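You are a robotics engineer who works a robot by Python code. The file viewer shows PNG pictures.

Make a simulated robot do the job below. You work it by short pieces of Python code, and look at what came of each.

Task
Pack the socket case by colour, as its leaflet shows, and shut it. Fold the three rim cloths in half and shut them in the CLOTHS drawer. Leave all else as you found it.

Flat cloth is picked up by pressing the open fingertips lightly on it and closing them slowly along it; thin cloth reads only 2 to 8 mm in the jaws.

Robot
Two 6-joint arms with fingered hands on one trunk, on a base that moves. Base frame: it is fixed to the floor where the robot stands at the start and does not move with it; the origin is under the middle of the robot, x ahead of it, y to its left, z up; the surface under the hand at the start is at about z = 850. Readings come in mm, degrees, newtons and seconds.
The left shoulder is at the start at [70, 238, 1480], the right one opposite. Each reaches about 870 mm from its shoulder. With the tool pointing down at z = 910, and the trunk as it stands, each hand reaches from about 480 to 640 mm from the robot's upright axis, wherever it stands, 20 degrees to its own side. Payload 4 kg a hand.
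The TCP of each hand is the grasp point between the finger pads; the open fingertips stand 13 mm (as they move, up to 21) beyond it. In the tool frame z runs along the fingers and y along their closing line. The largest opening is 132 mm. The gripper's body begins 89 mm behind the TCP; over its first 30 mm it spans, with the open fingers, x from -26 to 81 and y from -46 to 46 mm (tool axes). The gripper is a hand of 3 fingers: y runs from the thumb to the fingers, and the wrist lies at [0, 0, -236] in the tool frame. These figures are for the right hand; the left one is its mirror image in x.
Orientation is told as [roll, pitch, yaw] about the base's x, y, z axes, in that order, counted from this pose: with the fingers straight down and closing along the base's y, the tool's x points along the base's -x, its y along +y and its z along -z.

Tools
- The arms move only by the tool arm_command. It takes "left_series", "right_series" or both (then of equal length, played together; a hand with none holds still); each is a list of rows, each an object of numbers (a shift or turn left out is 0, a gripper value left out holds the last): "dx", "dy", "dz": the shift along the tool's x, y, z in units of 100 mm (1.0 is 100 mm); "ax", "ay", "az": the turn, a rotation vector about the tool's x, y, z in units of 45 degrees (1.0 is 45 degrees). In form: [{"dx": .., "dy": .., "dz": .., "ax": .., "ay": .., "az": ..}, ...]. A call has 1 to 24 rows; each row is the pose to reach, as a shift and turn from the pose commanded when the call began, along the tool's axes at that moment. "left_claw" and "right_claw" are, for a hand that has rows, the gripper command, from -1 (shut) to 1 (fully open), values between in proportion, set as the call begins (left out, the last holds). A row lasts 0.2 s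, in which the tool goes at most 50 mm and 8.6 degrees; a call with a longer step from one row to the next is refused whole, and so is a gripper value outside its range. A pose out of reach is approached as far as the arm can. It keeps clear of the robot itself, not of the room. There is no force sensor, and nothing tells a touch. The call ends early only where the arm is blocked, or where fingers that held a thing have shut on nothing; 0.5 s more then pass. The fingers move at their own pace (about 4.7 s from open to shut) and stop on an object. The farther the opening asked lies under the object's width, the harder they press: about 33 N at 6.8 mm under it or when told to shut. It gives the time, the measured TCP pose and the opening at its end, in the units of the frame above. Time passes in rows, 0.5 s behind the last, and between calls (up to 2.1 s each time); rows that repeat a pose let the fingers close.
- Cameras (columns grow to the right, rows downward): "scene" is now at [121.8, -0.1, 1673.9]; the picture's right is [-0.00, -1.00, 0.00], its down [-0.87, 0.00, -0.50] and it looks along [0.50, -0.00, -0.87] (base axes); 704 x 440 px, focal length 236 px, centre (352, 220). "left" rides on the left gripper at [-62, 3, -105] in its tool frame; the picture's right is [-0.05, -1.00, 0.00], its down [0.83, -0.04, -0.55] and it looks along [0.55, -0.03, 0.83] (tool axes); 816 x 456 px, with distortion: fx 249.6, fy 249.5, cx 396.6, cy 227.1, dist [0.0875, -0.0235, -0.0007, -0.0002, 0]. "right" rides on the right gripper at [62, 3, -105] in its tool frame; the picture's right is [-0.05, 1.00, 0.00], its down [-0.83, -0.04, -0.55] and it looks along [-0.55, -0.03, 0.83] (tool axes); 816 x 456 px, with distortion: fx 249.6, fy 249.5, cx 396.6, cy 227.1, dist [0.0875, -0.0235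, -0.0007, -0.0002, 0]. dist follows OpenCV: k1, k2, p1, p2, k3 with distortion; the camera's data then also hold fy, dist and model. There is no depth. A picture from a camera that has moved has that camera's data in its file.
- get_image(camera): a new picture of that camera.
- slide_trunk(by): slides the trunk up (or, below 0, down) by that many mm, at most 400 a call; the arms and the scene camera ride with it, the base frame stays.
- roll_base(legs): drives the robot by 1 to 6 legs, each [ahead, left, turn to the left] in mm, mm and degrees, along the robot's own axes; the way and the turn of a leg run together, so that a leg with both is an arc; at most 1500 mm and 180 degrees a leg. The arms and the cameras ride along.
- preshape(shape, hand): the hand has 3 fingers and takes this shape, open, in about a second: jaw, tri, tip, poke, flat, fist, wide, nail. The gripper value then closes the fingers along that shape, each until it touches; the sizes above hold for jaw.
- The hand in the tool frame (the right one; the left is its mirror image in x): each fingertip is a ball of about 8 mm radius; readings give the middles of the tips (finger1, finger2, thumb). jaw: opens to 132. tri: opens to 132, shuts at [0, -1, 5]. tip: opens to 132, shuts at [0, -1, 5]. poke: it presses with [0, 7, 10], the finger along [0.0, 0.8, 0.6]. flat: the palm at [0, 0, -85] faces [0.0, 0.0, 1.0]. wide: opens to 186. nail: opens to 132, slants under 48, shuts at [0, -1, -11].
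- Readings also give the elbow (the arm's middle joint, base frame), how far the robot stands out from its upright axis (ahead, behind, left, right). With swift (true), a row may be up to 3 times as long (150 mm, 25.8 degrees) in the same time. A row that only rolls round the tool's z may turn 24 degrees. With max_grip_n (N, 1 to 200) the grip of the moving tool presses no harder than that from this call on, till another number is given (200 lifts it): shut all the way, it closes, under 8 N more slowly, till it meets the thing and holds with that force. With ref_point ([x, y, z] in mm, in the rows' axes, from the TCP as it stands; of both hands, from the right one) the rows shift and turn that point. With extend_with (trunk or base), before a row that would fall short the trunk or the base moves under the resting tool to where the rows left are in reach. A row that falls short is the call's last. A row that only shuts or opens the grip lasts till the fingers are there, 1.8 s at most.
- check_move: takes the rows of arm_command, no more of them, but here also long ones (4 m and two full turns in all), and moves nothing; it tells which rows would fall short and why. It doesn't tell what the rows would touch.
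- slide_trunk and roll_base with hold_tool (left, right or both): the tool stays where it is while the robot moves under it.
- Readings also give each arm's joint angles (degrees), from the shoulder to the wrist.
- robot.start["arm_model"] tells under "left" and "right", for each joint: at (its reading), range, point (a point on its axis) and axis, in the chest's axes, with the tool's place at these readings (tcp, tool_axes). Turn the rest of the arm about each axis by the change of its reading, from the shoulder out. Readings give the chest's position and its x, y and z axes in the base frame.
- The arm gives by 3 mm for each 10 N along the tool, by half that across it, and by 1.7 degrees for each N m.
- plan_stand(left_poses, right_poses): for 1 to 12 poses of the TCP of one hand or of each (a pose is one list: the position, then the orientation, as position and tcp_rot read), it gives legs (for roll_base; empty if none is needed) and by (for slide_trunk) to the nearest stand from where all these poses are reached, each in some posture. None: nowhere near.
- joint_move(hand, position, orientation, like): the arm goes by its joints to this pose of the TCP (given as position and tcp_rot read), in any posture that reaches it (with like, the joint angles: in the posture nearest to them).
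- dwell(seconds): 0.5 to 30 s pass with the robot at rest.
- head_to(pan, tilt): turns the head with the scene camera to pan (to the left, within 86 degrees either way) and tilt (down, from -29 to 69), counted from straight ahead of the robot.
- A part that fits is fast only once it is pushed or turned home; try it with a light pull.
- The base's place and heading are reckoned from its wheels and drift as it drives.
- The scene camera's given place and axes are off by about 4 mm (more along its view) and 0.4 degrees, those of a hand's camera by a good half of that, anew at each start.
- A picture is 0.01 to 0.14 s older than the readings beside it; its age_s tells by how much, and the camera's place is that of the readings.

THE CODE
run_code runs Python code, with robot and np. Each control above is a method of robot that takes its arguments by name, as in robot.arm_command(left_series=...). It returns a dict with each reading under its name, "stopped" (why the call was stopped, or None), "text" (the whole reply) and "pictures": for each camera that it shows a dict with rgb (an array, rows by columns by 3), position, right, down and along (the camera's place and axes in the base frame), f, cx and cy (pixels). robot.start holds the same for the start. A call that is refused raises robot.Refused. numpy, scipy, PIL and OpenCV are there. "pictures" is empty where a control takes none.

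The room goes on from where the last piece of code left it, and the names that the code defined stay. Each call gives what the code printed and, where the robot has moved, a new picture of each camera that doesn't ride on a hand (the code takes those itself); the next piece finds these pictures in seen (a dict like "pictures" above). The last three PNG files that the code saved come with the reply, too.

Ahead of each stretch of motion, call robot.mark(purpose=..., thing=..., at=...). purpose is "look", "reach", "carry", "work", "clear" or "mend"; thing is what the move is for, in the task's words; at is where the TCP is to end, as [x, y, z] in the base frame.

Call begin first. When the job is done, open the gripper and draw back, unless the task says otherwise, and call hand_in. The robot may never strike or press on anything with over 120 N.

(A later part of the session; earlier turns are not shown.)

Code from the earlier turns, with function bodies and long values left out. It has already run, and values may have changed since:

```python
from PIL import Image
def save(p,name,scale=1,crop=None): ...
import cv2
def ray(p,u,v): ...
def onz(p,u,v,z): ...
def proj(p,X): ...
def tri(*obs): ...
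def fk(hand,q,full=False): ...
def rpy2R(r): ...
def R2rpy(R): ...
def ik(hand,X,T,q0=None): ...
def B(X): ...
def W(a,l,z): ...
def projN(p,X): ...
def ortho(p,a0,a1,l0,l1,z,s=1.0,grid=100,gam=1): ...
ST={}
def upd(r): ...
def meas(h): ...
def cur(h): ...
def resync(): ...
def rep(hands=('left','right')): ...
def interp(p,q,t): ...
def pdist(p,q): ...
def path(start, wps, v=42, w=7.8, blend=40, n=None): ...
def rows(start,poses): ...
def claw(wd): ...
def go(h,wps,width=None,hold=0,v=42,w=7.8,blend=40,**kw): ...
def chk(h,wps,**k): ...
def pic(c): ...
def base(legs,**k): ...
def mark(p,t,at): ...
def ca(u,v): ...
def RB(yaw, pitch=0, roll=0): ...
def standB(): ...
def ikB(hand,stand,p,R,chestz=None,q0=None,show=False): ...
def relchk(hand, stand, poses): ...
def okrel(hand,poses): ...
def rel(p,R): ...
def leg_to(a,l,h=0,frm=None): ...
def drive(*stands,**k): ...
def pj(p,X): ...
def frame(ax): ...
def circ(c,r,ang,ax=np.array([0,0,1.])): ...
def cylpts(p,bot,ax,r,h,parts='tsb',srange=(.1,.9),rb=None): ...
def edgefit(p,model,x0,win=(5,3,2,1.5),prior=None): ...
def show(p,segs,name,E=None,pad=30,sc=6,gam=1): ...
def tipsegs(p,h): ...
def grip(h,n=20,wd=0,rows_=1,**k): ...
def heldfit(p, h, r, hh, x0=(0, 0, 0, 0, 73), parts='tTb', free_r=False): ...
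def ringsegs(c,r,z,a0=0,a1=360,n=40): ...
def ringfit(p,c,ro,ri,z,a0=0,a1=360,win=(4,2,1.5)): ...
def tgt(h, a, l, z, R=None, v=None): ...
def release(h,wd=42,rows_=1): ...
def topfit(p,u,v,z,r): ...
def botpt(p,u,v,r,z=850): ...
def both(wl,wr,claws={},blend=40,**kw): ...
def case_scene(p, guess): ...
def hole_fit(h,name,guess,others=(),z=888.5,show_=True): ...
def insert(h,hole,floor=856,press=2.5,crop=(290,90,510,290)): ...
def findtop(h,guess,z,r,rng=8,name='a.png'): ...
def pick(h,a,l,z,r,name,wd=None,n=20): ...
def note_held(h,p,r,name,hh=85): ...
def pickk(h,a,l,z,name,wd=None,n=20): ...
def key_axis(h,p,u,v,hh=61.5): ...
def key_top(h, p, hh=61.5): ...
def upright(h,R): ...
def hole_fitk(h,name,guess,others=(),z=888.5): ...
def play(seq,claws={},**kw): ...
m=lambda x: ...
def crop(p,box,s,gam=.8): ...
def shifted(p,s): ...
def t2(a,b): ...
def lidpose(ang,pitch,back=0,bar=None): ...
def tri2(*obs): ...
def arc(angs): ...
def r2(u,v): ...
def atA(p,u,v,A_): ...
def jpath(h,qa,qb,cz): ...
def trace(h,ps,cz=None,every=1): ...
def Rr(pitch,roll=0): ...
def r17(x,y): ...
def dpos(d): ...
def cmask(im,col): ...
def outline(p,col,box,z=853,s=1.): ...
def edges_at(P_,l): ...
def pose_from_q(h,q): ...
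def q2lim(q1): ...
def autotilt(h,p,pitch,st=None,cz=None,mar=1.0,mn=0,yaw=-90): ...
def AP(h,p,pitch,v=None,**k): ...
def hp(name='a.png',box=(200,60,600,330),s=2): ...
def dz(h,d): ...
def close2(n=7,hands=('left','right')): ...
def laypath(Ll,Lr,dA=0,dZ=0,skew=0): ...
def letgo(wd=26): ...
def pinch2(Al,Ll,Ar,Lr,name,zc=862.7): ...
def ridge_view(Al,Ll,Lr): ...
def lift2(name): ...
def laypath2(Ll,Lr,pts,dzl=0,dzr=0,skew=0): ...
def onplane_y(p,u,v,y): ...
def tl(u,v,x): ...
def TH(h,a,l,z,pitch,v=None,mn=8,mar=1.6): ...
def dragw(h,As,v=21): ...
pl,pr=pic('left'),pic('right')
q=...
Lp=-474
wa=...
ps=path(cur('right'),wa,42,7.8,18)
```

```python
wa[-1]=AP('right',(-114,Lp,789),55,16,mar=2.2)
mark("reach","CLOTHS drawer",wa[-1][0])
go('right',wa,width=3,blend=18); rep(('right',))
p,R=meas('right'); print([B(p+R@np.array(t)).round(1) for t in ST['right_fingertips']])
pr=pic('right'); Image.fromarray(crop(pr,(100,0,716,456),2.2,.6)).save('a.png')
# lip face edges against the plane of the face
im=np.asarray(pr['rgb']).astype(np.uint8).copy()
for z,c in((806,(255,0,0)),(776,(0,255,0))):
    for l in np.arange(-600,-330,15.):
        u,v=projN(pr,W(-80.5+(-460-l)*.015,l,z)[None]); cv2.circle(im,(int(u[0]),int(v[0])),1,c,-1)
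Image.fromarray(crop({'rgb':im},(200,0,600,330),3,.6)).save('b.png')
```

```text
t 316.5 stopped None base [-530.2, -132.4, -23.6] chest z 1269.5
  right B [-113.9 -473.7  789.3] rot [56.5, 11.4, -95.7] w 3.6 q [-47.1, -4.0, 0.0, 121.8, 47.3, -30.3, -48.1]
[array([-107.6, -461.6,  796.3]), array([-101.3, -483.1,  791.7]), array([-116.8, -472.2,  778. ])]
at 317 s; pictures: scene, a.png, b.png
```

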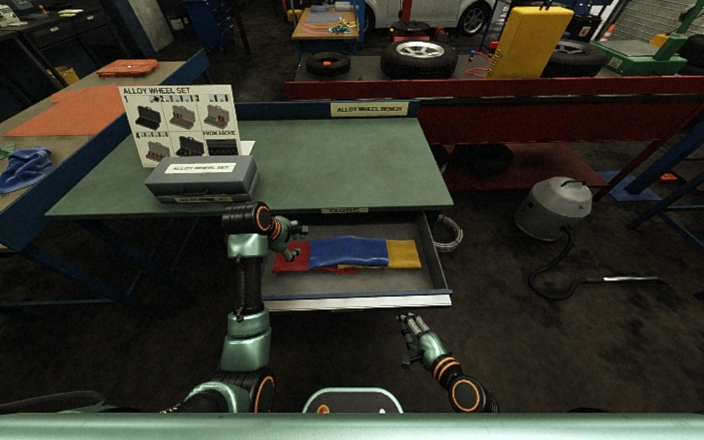

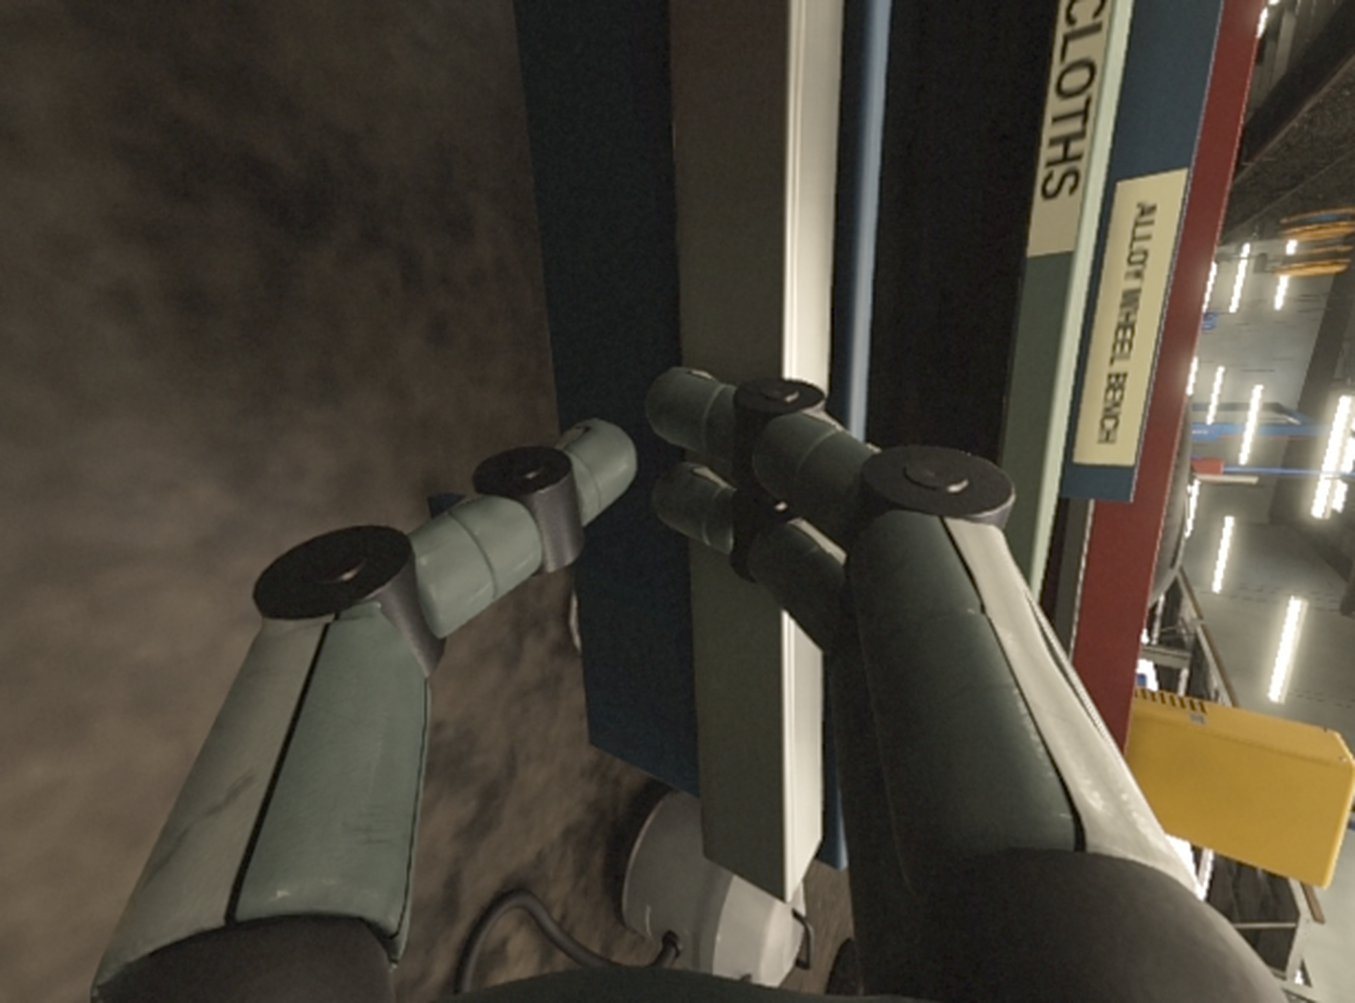

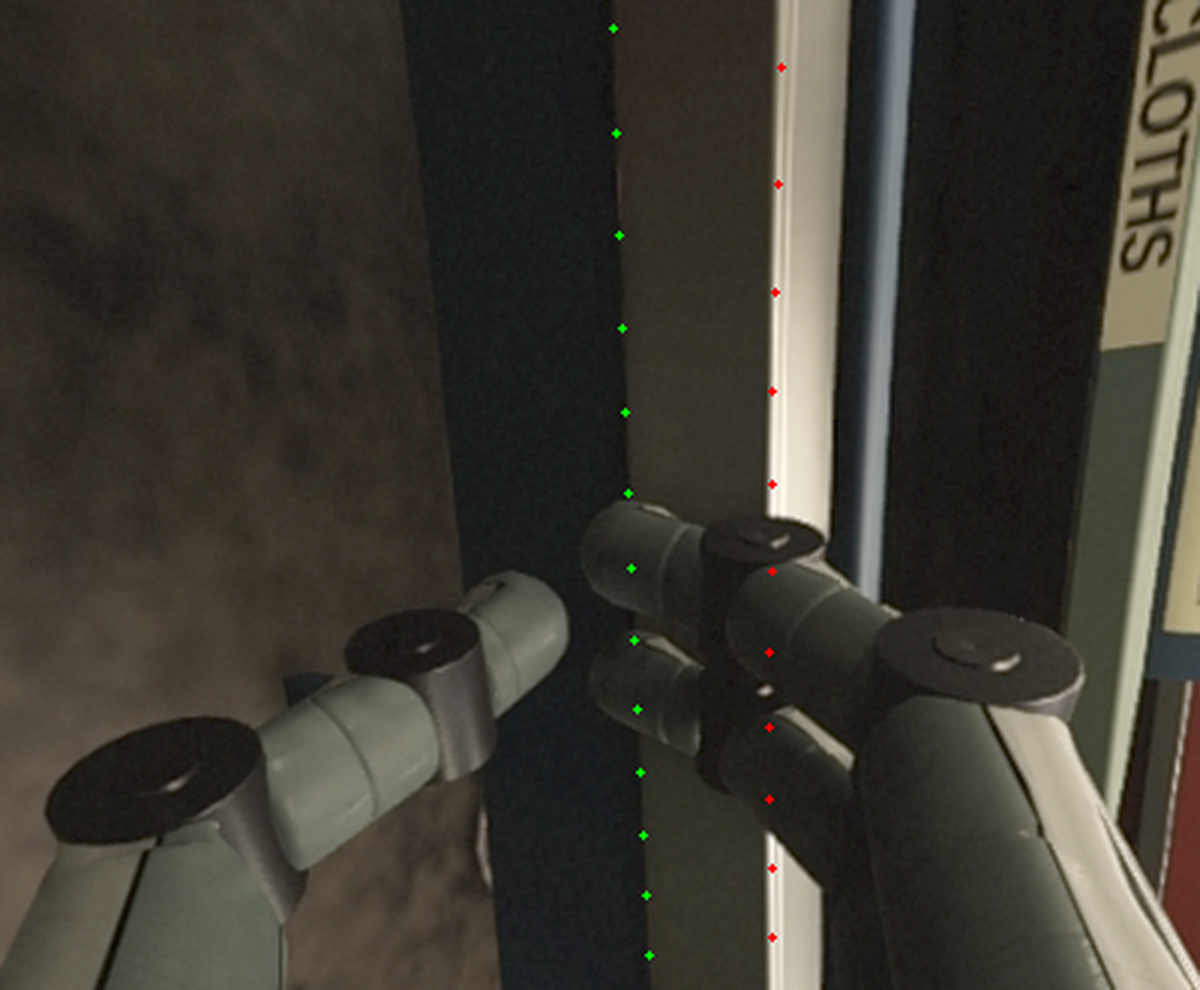

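```python
def PW(a,v): return AP('right',(a,Lp+(a+114)*.015,789),55,v,mar=2.2)
wp_=[PW(-92,9),PW(-50,17),PW(40,25),PW(120,25),PW(195,24),PW(226,12)]
chk('right',wp_,blend=5)
mark("work","CLOTHS drawer",PW(236,5)[0])
go('right',wp_,blend=5); rep(('right',))
p,R=meas('right'); print('lag',B(p-cur('right')[0]),[B(p+R@np.array(t)).round(1) for t in ST['right_fingertips']])
pr=pic('right'); Image.fromarray(crop(pr,(100,0,716,456),2.2,.55)).save('a.png')
Image.fromarray(crop(pic('left'),(0,0,816,456),1.7,.6)).save('c.png')
S=pic('scene'); Image.fromarray(crop(S,(240,180,470,290),6,.55)).save('b.png')
```

```text
every row is in reach
right fingertips at the last pose, as now bent (base frame): [[42.0, -511.0, 795.0], [37.0, -534.0, 792.0], [28.0, -518.0, 778.0]]
off right dB [-6.5  1.2 -4.7] ang 0.7
t 320.8 stopped None base [-530.2, -132.4, -23.6] chest z 1269.5
  right B [ 219.5 -467.7  784.3] rot [55.0, 7.2, -102.6] w 3.6 q [11.9, -7.5, 0.0, 75.1, 13.3, -34.3, -16.6]
lag [-6.5  1.2 -4.7] [array([ 228. , -454.8,  790.3]), array([ 231.8, -478.6,  787.2]), array([ 216.6, -466.7,  772.9])]
at 321 s; pictures: scene, a.png, c.png, b.png
```

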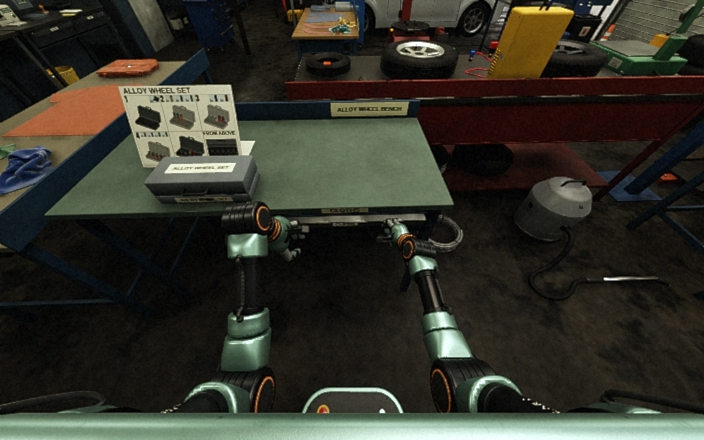

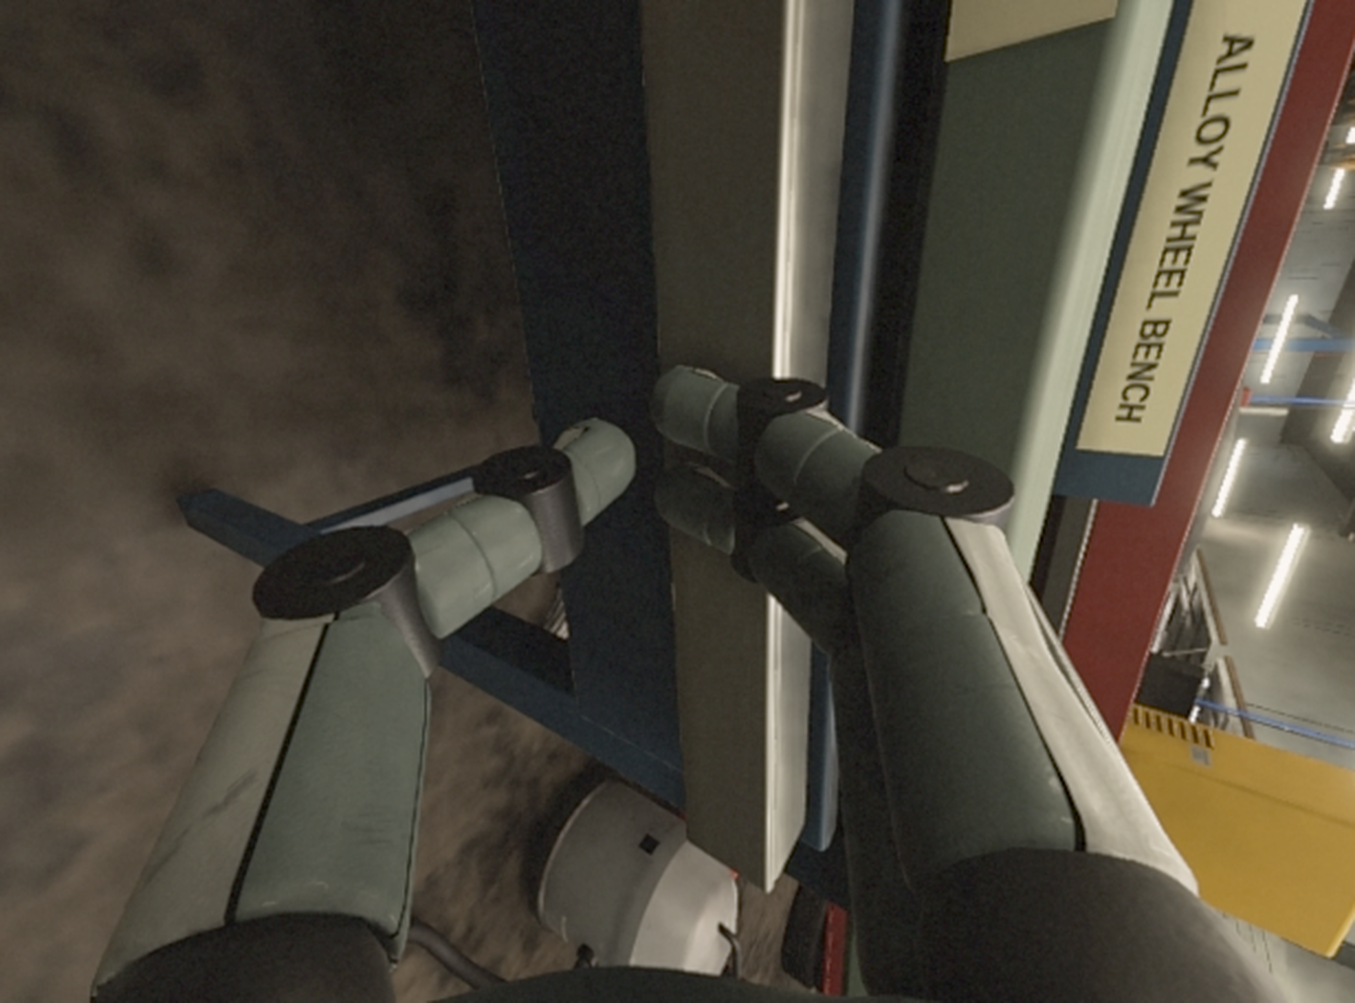

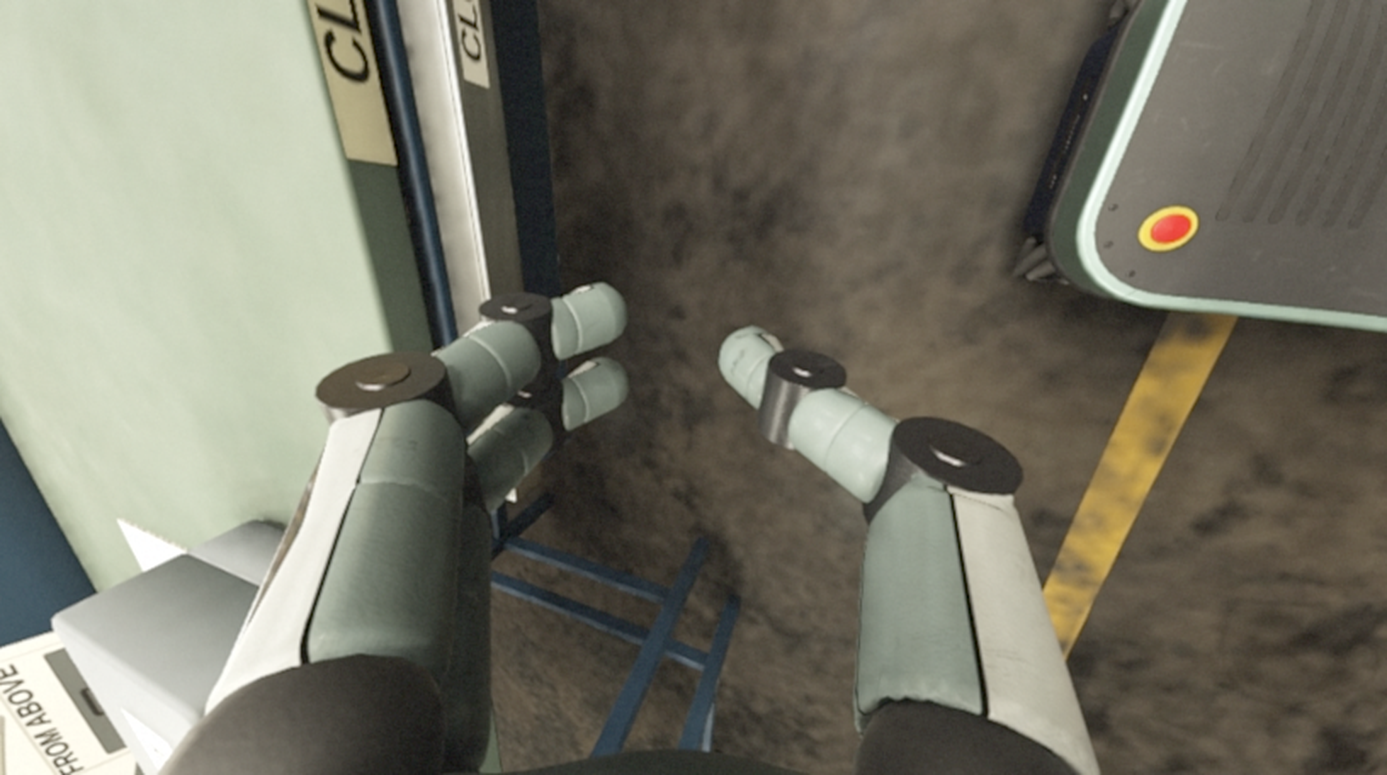

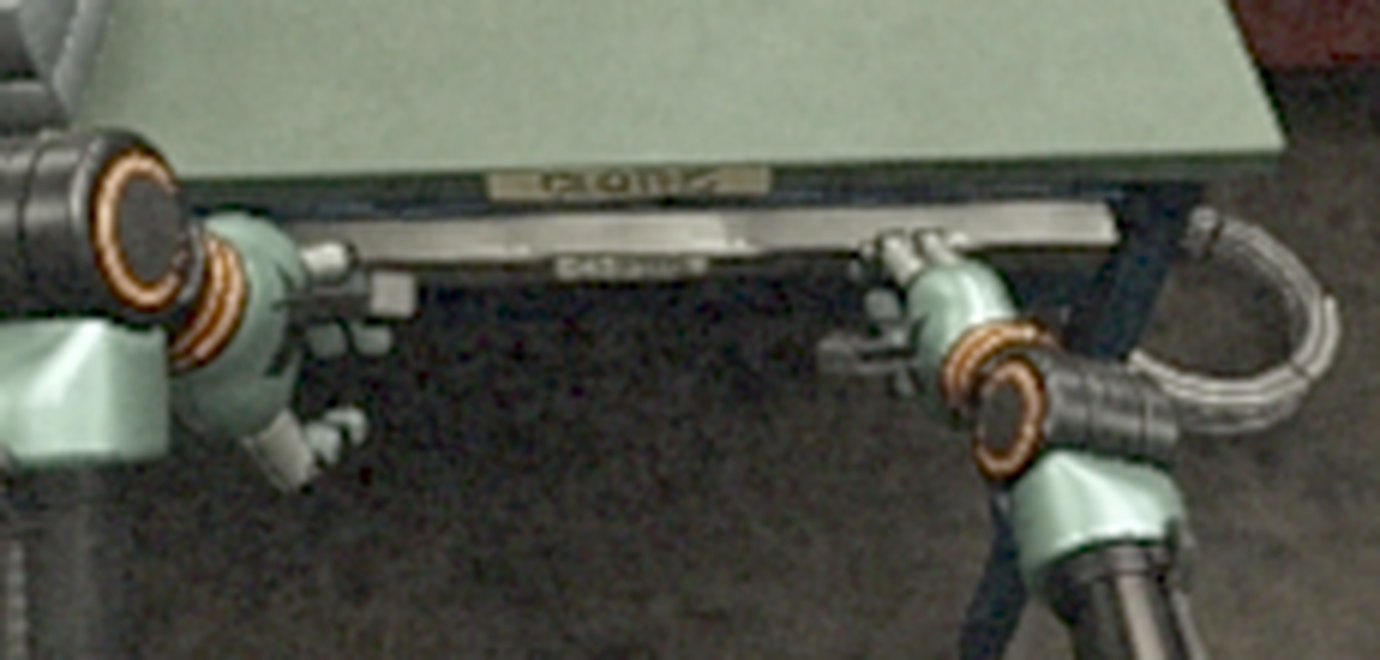

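```python
R_=cur('right')[1]
go('right',[(W(243,Lp+5.4,791),R_,4.5)]); rep(('right',))
p,R=meas('right'); print('lag',B(p-cur('right')[0]),[B(p+R@np.array(t)).round(1) for t in ST['right_fingertips']])
pr=pic('right'); Image.fromarray(crop(pr,(100,0,716,456),2.2,.55)).save('a.png')
Image.fromarray(crop(pic('left'),(100,0,500,350),3.2,.6)).save('c.png')
```

```text
off right dB [-7.6  0.8 -1.3] ang 0.3
t 322.3 stopped None base [-530.3, -132.3, -23.6] chest z 1269.6
  right B [ 235.4 -467.8  789.7] rot [55.5, 7.0, -102.8] w 4.3 q [15.0, -7.3, 0.0, 71.5, 13.1, -33.3, -16.1]
lag [-7.6  0.8 -1.3] [array([ 244. , -454.9,  795.7]), array([ 246.7, -478.3,  792.8]), array([ 232.7, -466.8,  778.3])]
at 322 s; pictures: scene, a.png, c.png
```

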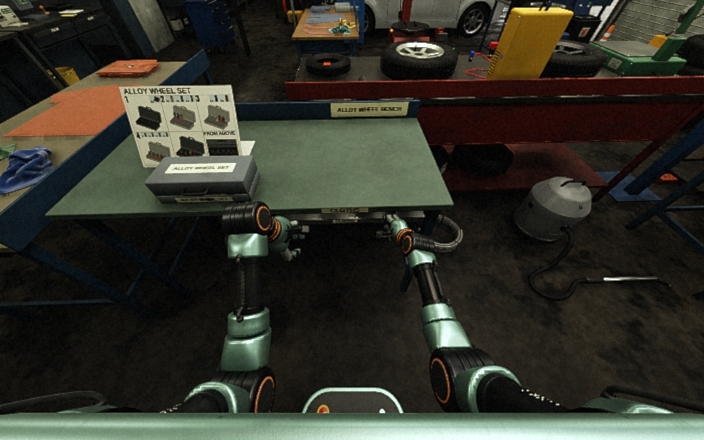

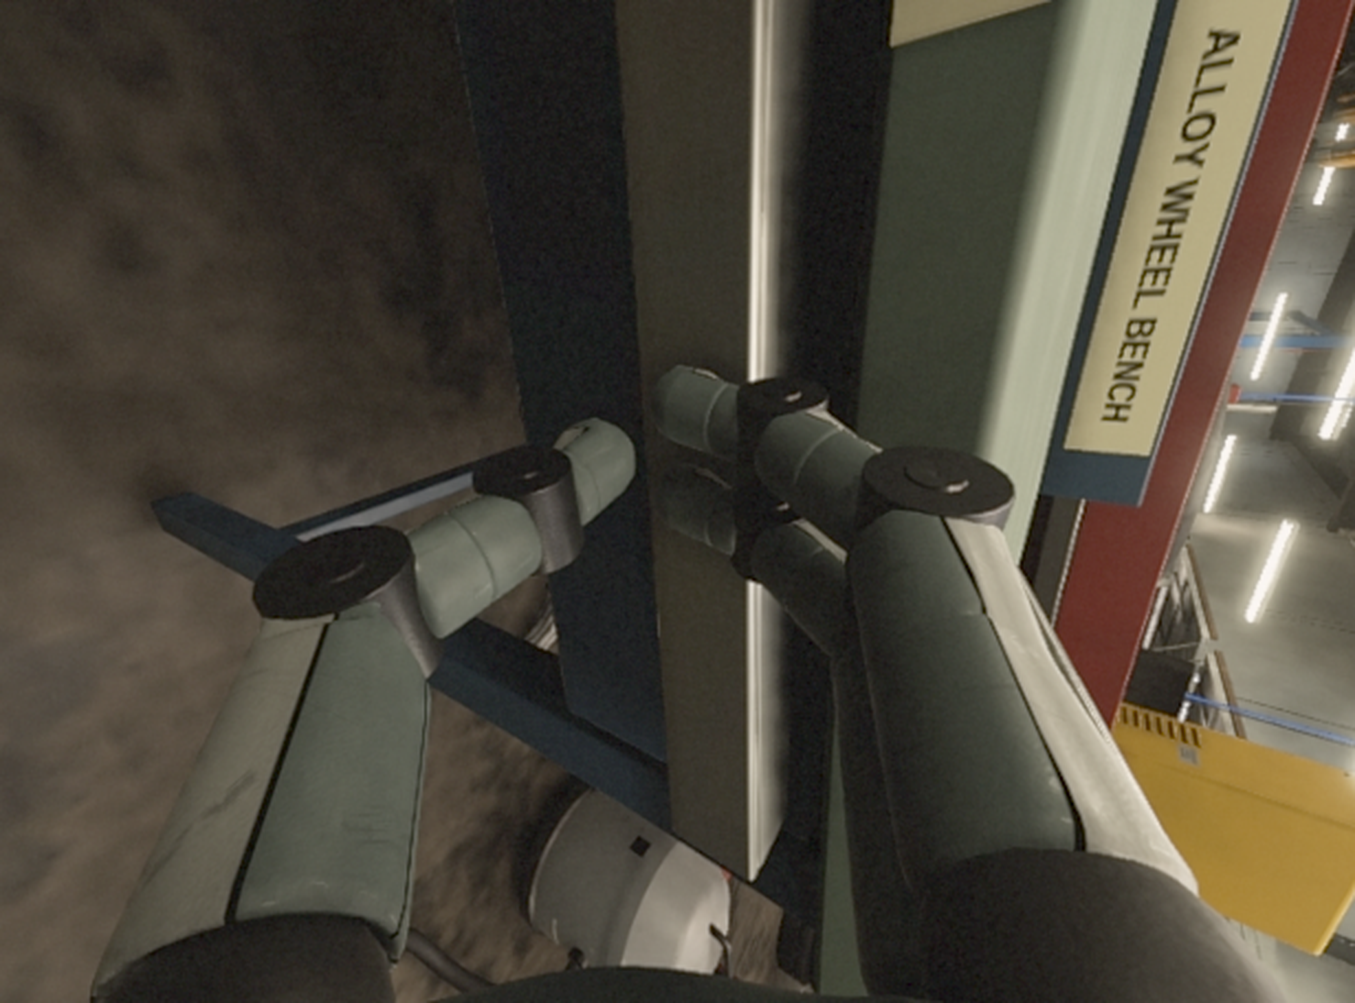

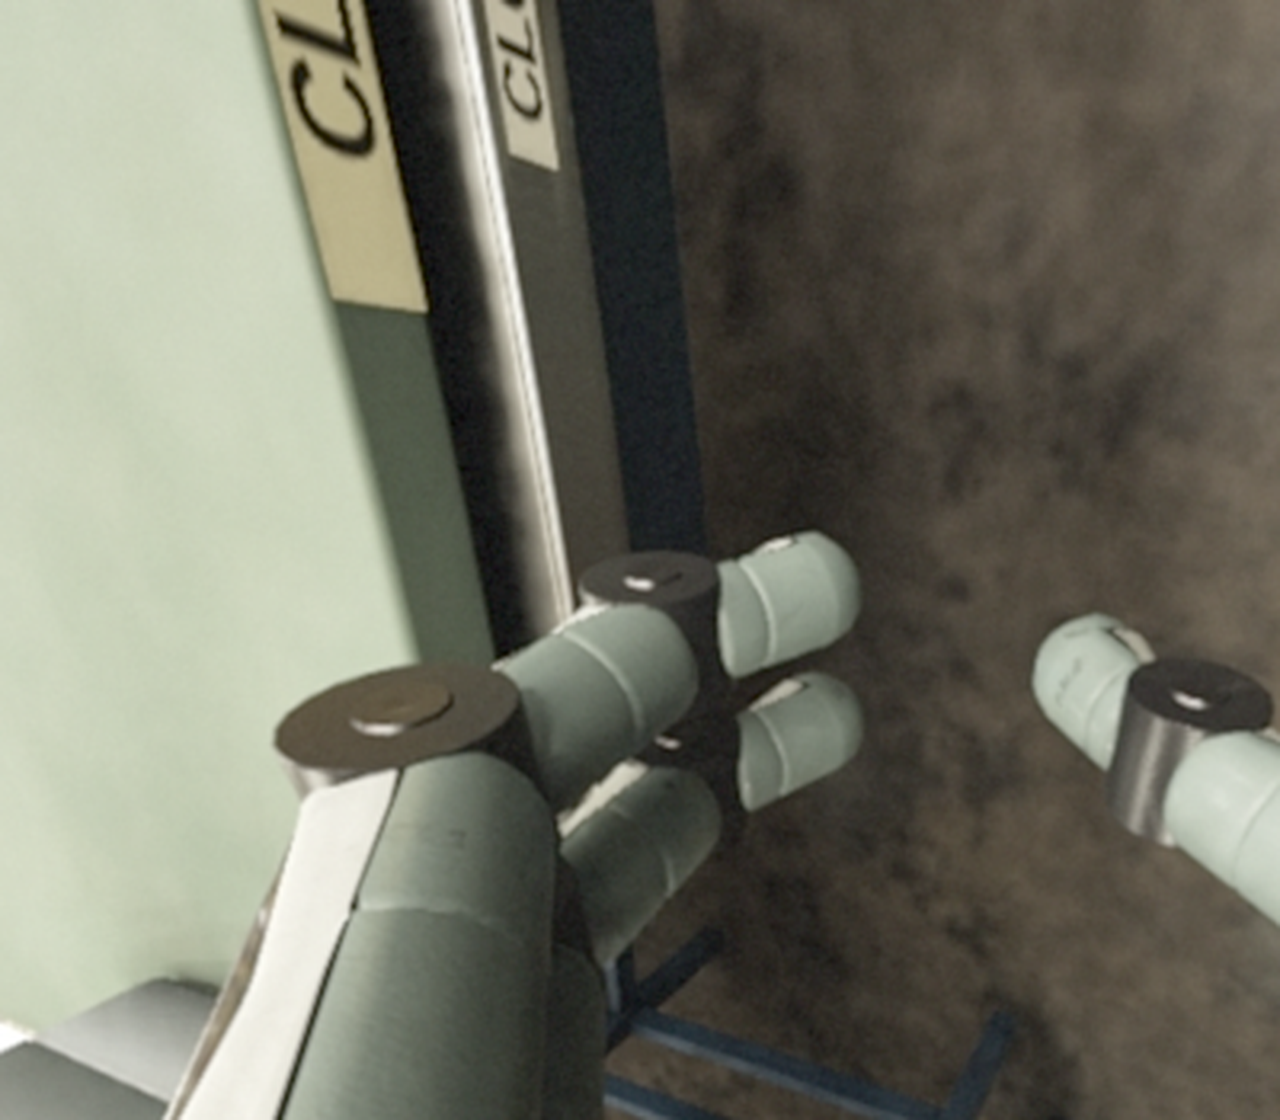

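```python
old=pic('left')['rgb'].copy()
go('right',[(W(247,Lp+5.5,791),R_,2.2)]); rep(('right',))
p,R=meas('right'); print('lag',B(p-cur('right')[0]),[B(p+R@np.array(t)).round(1) for t in ST['right_fingertips']])
new=pic('left')
Image.fromarray(np.hstack([crop({'rgb':old},(170,0,330,170),5,.6),crop(new,(170,0,330,170),5,.6)])).save('c.png')
def edge(im):
    g=np.asarray(im,float).mean(2); o=[]
    for v in (70,100,130,160):
        r=g[v-1:v+2,225:300].mean(0); i=int(np.argmin(np.diff(r))); d=np.diff(r)[i-1:i+2]; o.append(round(225+i+float((d*np.array([-1,0,1])).sum()/d.sum()),2))
    return o
print(edge(old),edge(new['rgb']))
```

```text
off right dB [-10.1   0.8   0.1] ang 0.4
t 323.3 stopped None base [-530.3, -132.3, -23.6] chest z 1269.5
  right B [ 236.9 -467.7  791.1] rot [55.6, 6.9, -102.9] w 3.6 q [15.5, -7.3, 0.0, 71.0, 12.8, -33.1, -15.8]
lag [-10.1   0.8   0.1] [array([ 245.5, -454.9,  797.1]), array([ 246.5, -478.9,  792.8]), array([ 234.2, -466.8,  779.7])]
[257.79, 262.9, 268.08, 273.2] [257.9, 262.96, 268.15, 273.28]
at 323 s; pictures: scene, c.png
```

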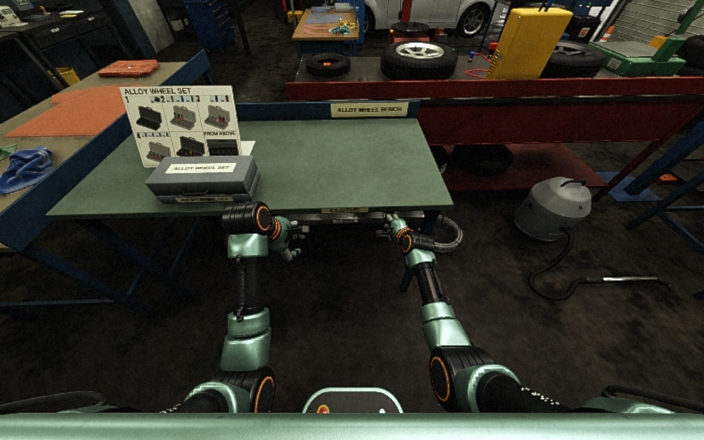

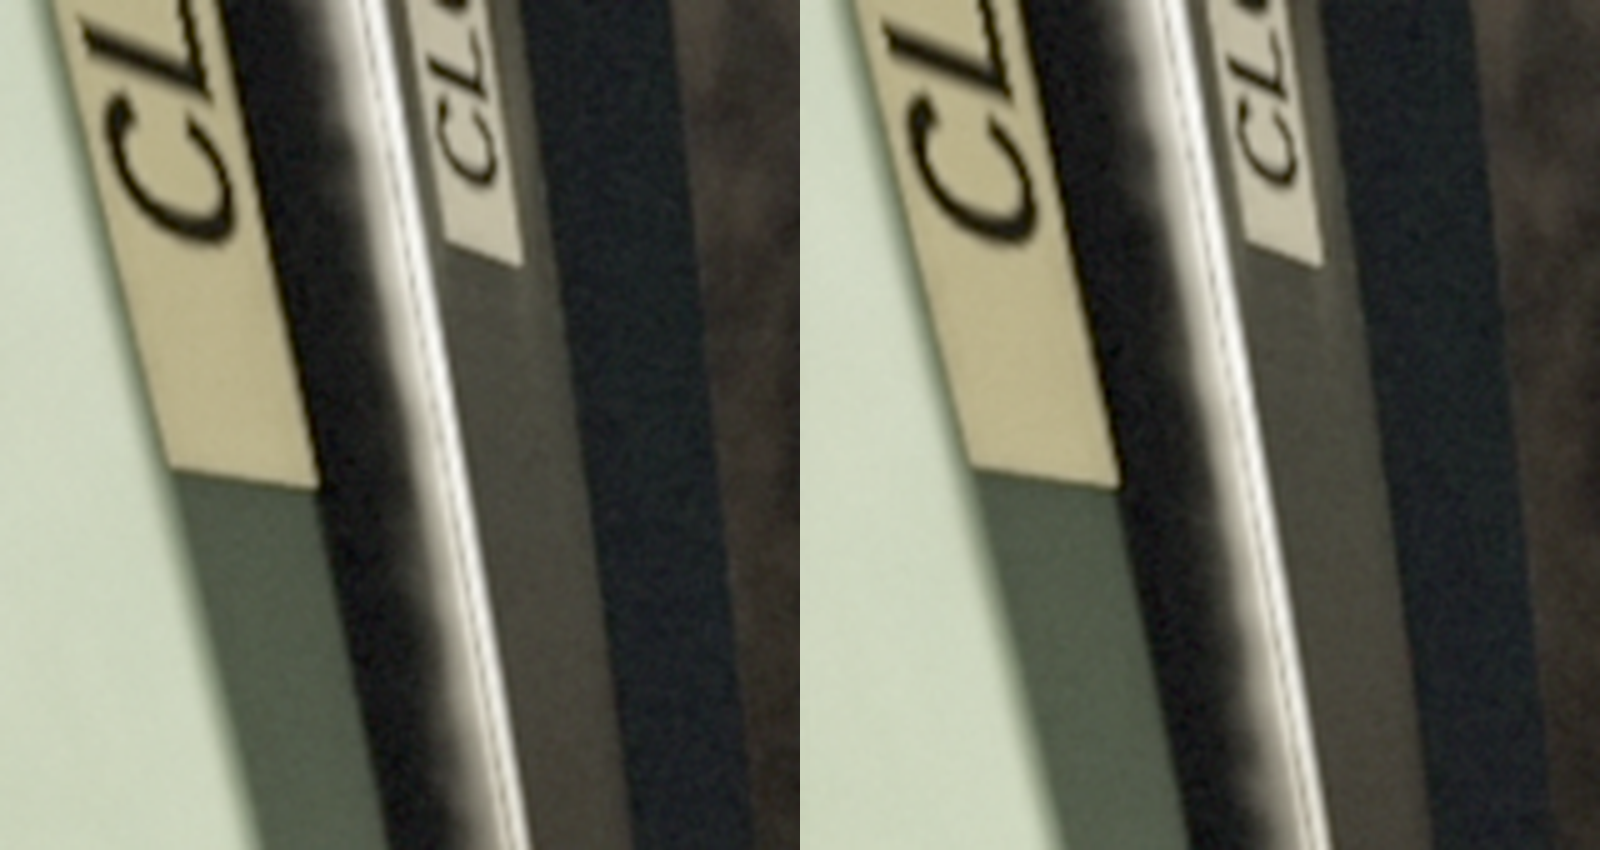

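```python
wr=[(W(205,Lp+4,792),R_,16),AP('right',(130,-485,825),45,26,mar=2.2),AP('right',(50,-505,885),30,26,mar=2.2)]
wl=[AP('left',(50,-145,885),30,26,mar=2.2)]
chk('right',wr,blend=25); chk('left',wl)
mark("clear","CLOTHS drawer",wr[-1][0])
both(wl,wr,claws={'left':1.0,'right':1.0},blend=25); rep()
S=pic('scene'); save(S,'b.png',2)
Image.fromarray(crop(S,(100,70,480,260),4,.6)).save('a.png')
hp('c.png',(0,0,816,456),1)
g=edge(pic('left')['rgb'])
```

```text
every row is in reach
right fingertips at the last pose, as now bent (base frame): [[-131.0, -478.0, 887.0], [-142.0, -500.0, 883.0], [-153.0, -483.0, 876.0]]
every row is in reach
left fingertips at the last pose, as now bent (base frame): [[5.0, -172.0, 892.0], [15.0, -151.0, 890.0], [-25.0, -147.0, 870.0]]
t 325.9 stopped None base [-530.2, -132.4, -23.6] chest z 1269.5
  left B [  50.1 -144.9  885. ] rot [30.0, -6.2, -116.0] w 131.4 q [-2.3, -6.6, 0.0, 123.9, 1.0, -91.9, -2.5]
  right B [  50.  -505.2  885.1] rot [30.3, 8.6, -107.2] w 131.8 q [-1.0, -8.2, 0.0, 122.0, 3.5, -91.8, -5.3]
at 326 s; pictures: scene, b.png, a.png, c.png
```

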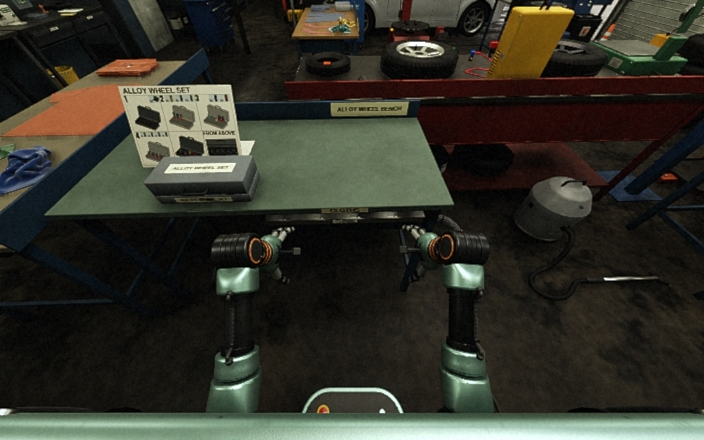

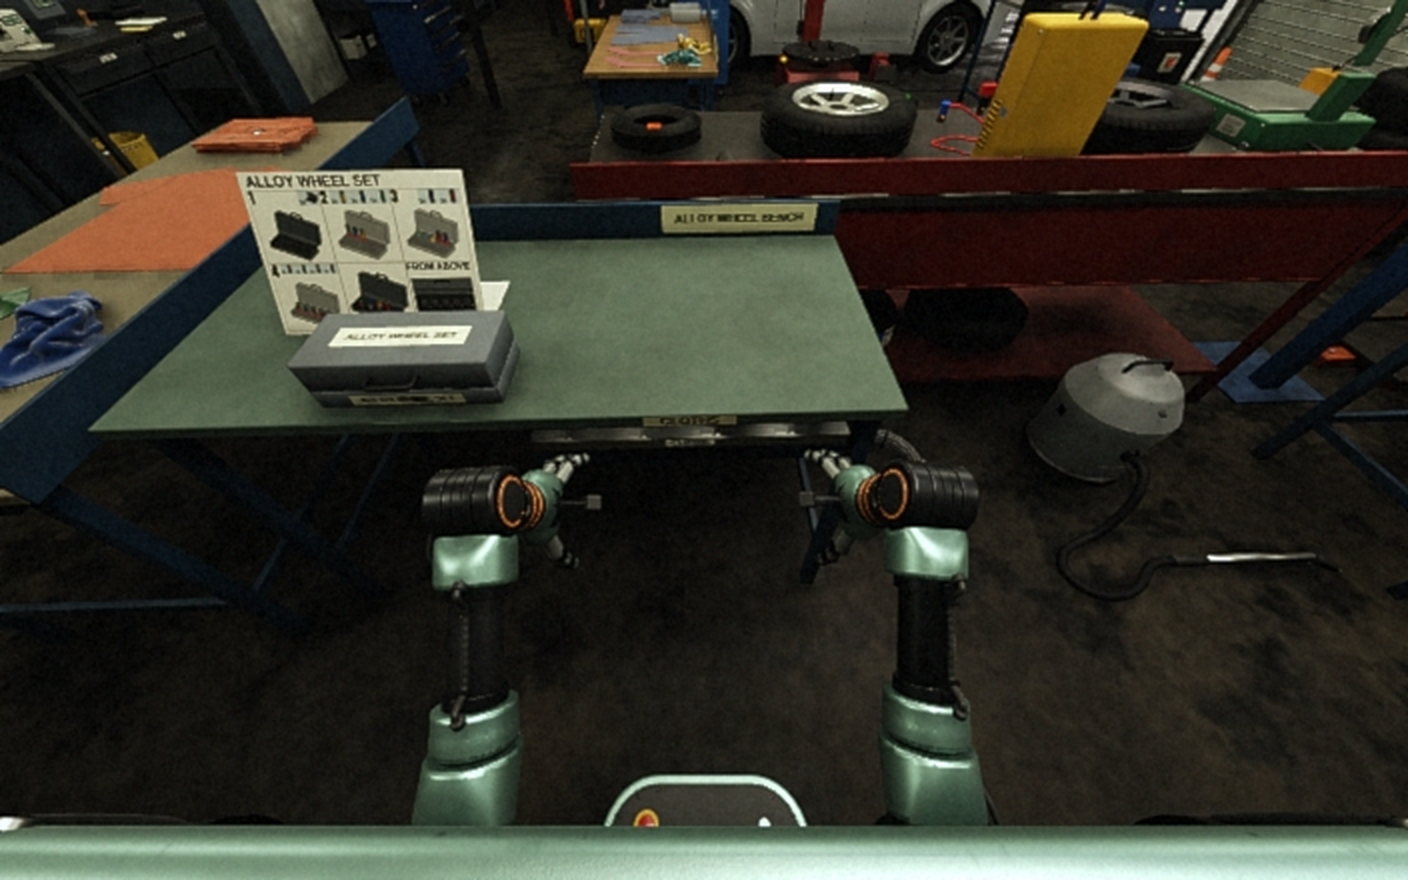

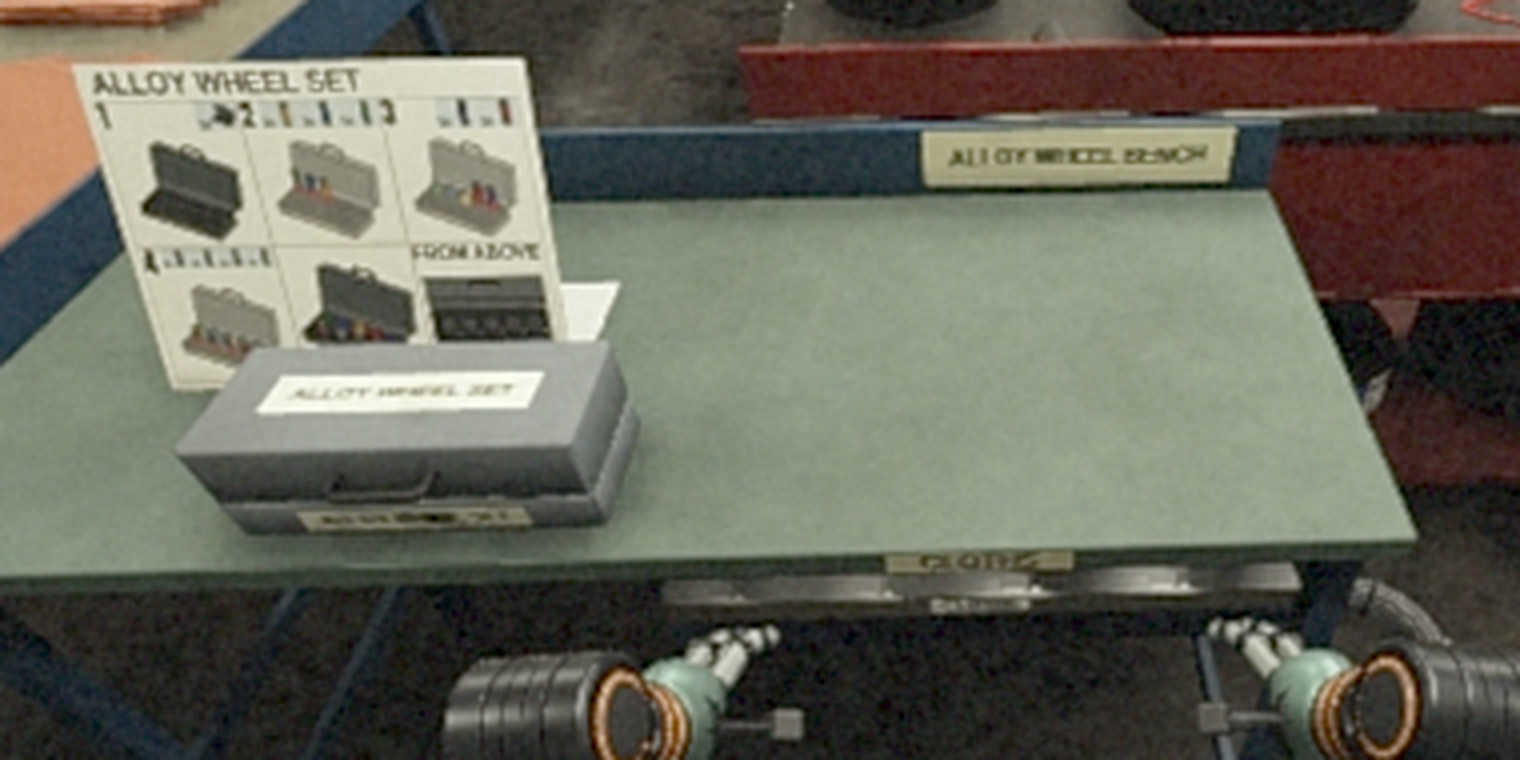

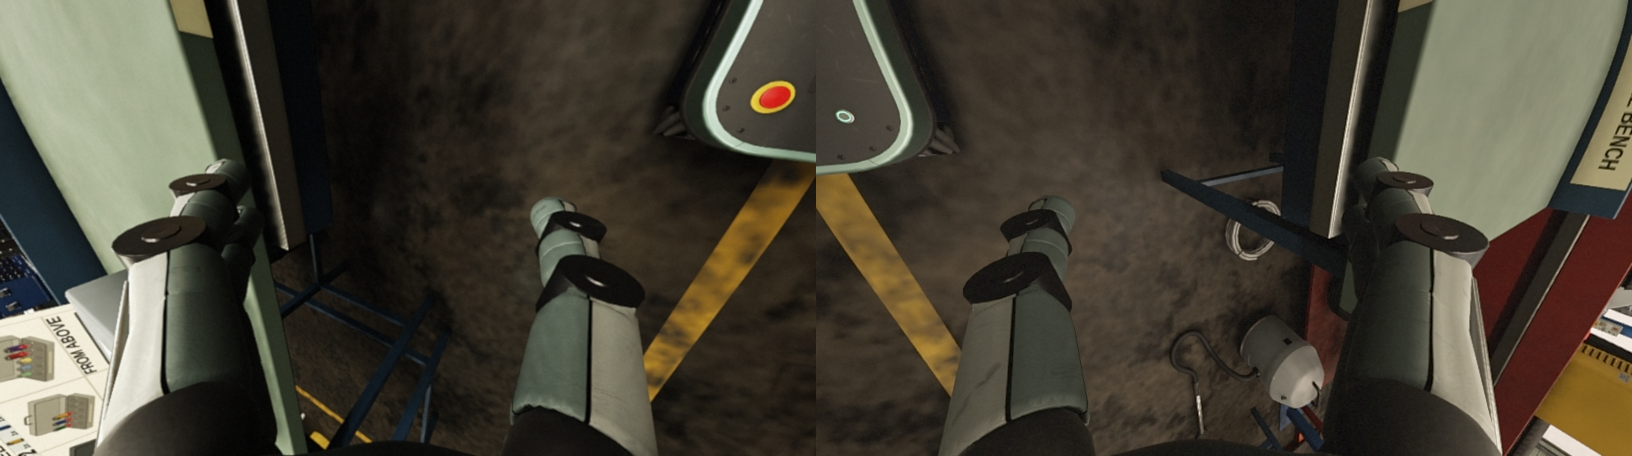

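```python
Image.fromarray(np.hstack([ortho(pic('left'),200,320,-260,-20,806,3.2,10,.55),ortho(pic('right'),200,320,-640,-400,806,3.2,10,.45)])).save('a.png')
S0=robot.start['pictures']['scene']; S=pic('scene')
Image.fromarray(np.vstack([ortho(S0,200,950,-760,760,850,.8,100,.7),ortho(S,200,950,-760,760,850,.8,100,.7)])).save('b.png')
```

```text
at 326 s; pictures: a.png, b.png
```

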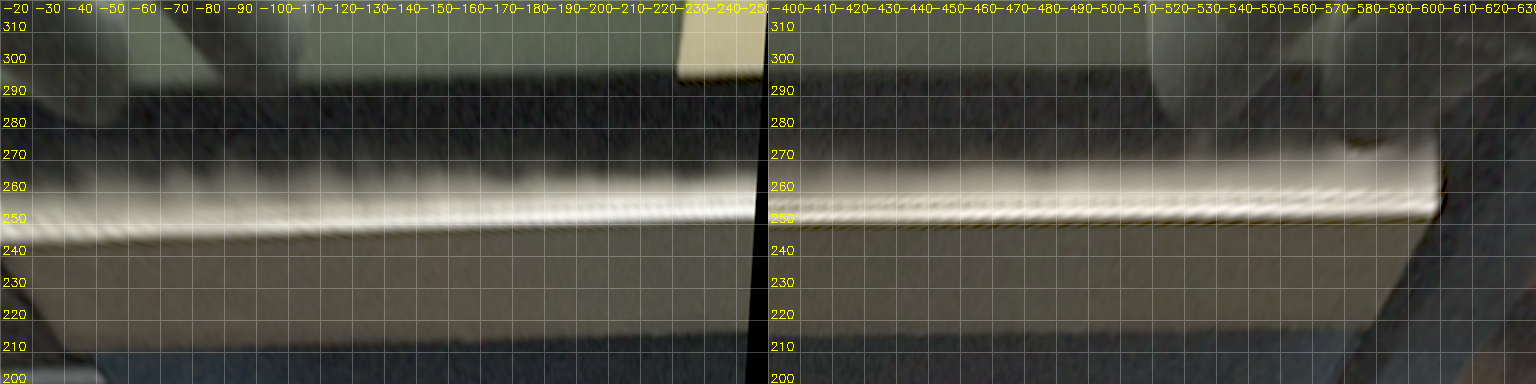

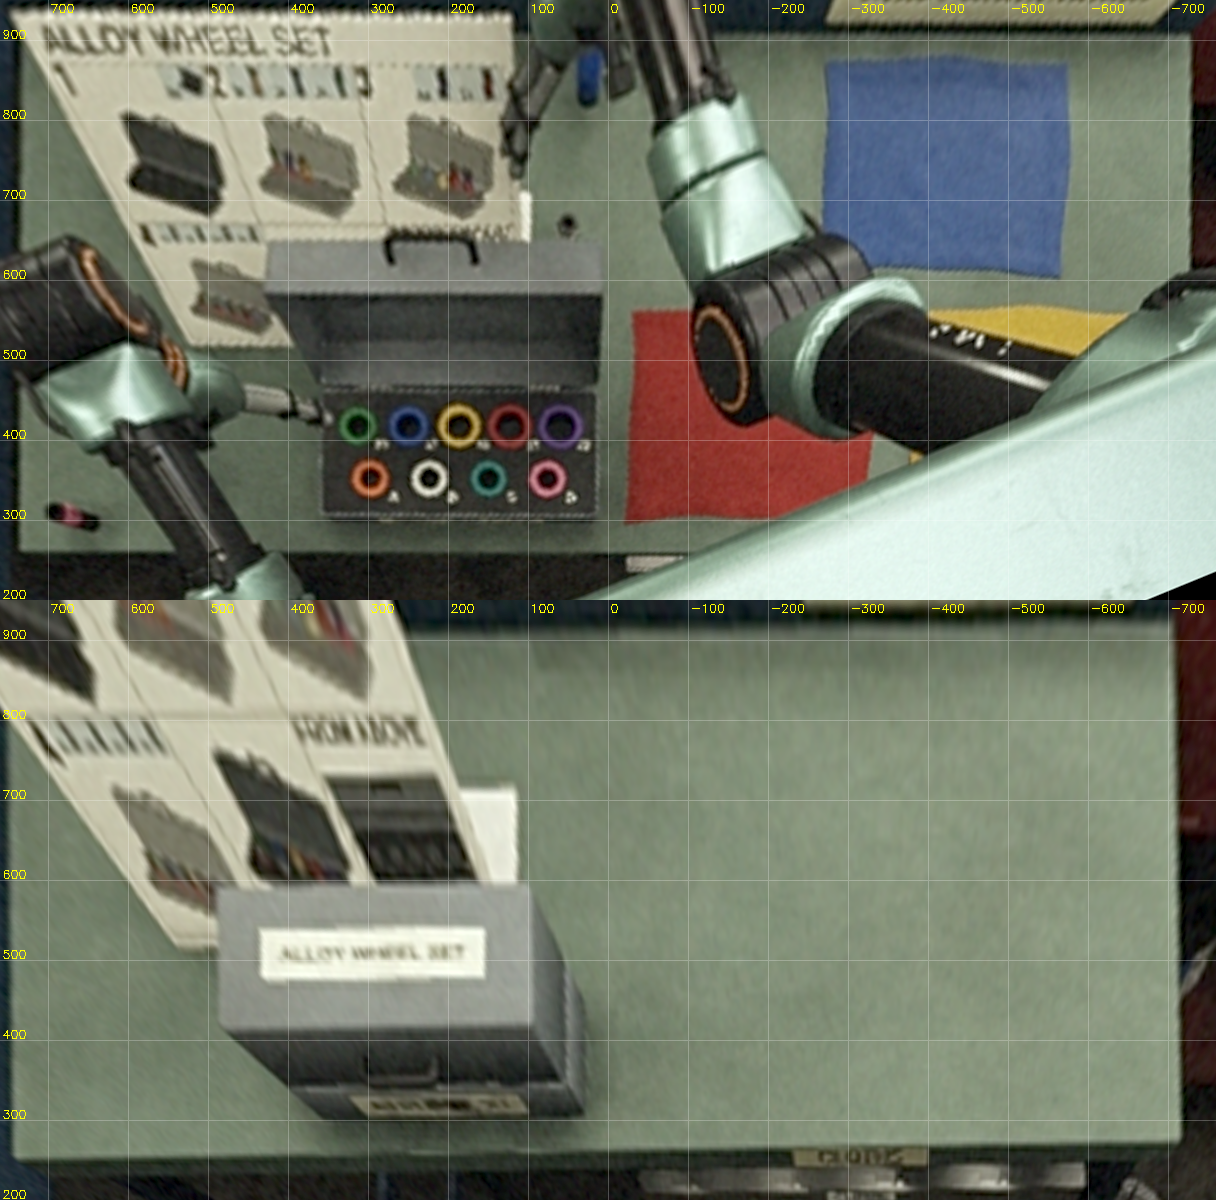

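Request:
hand_in()

```text
Handed in.
```

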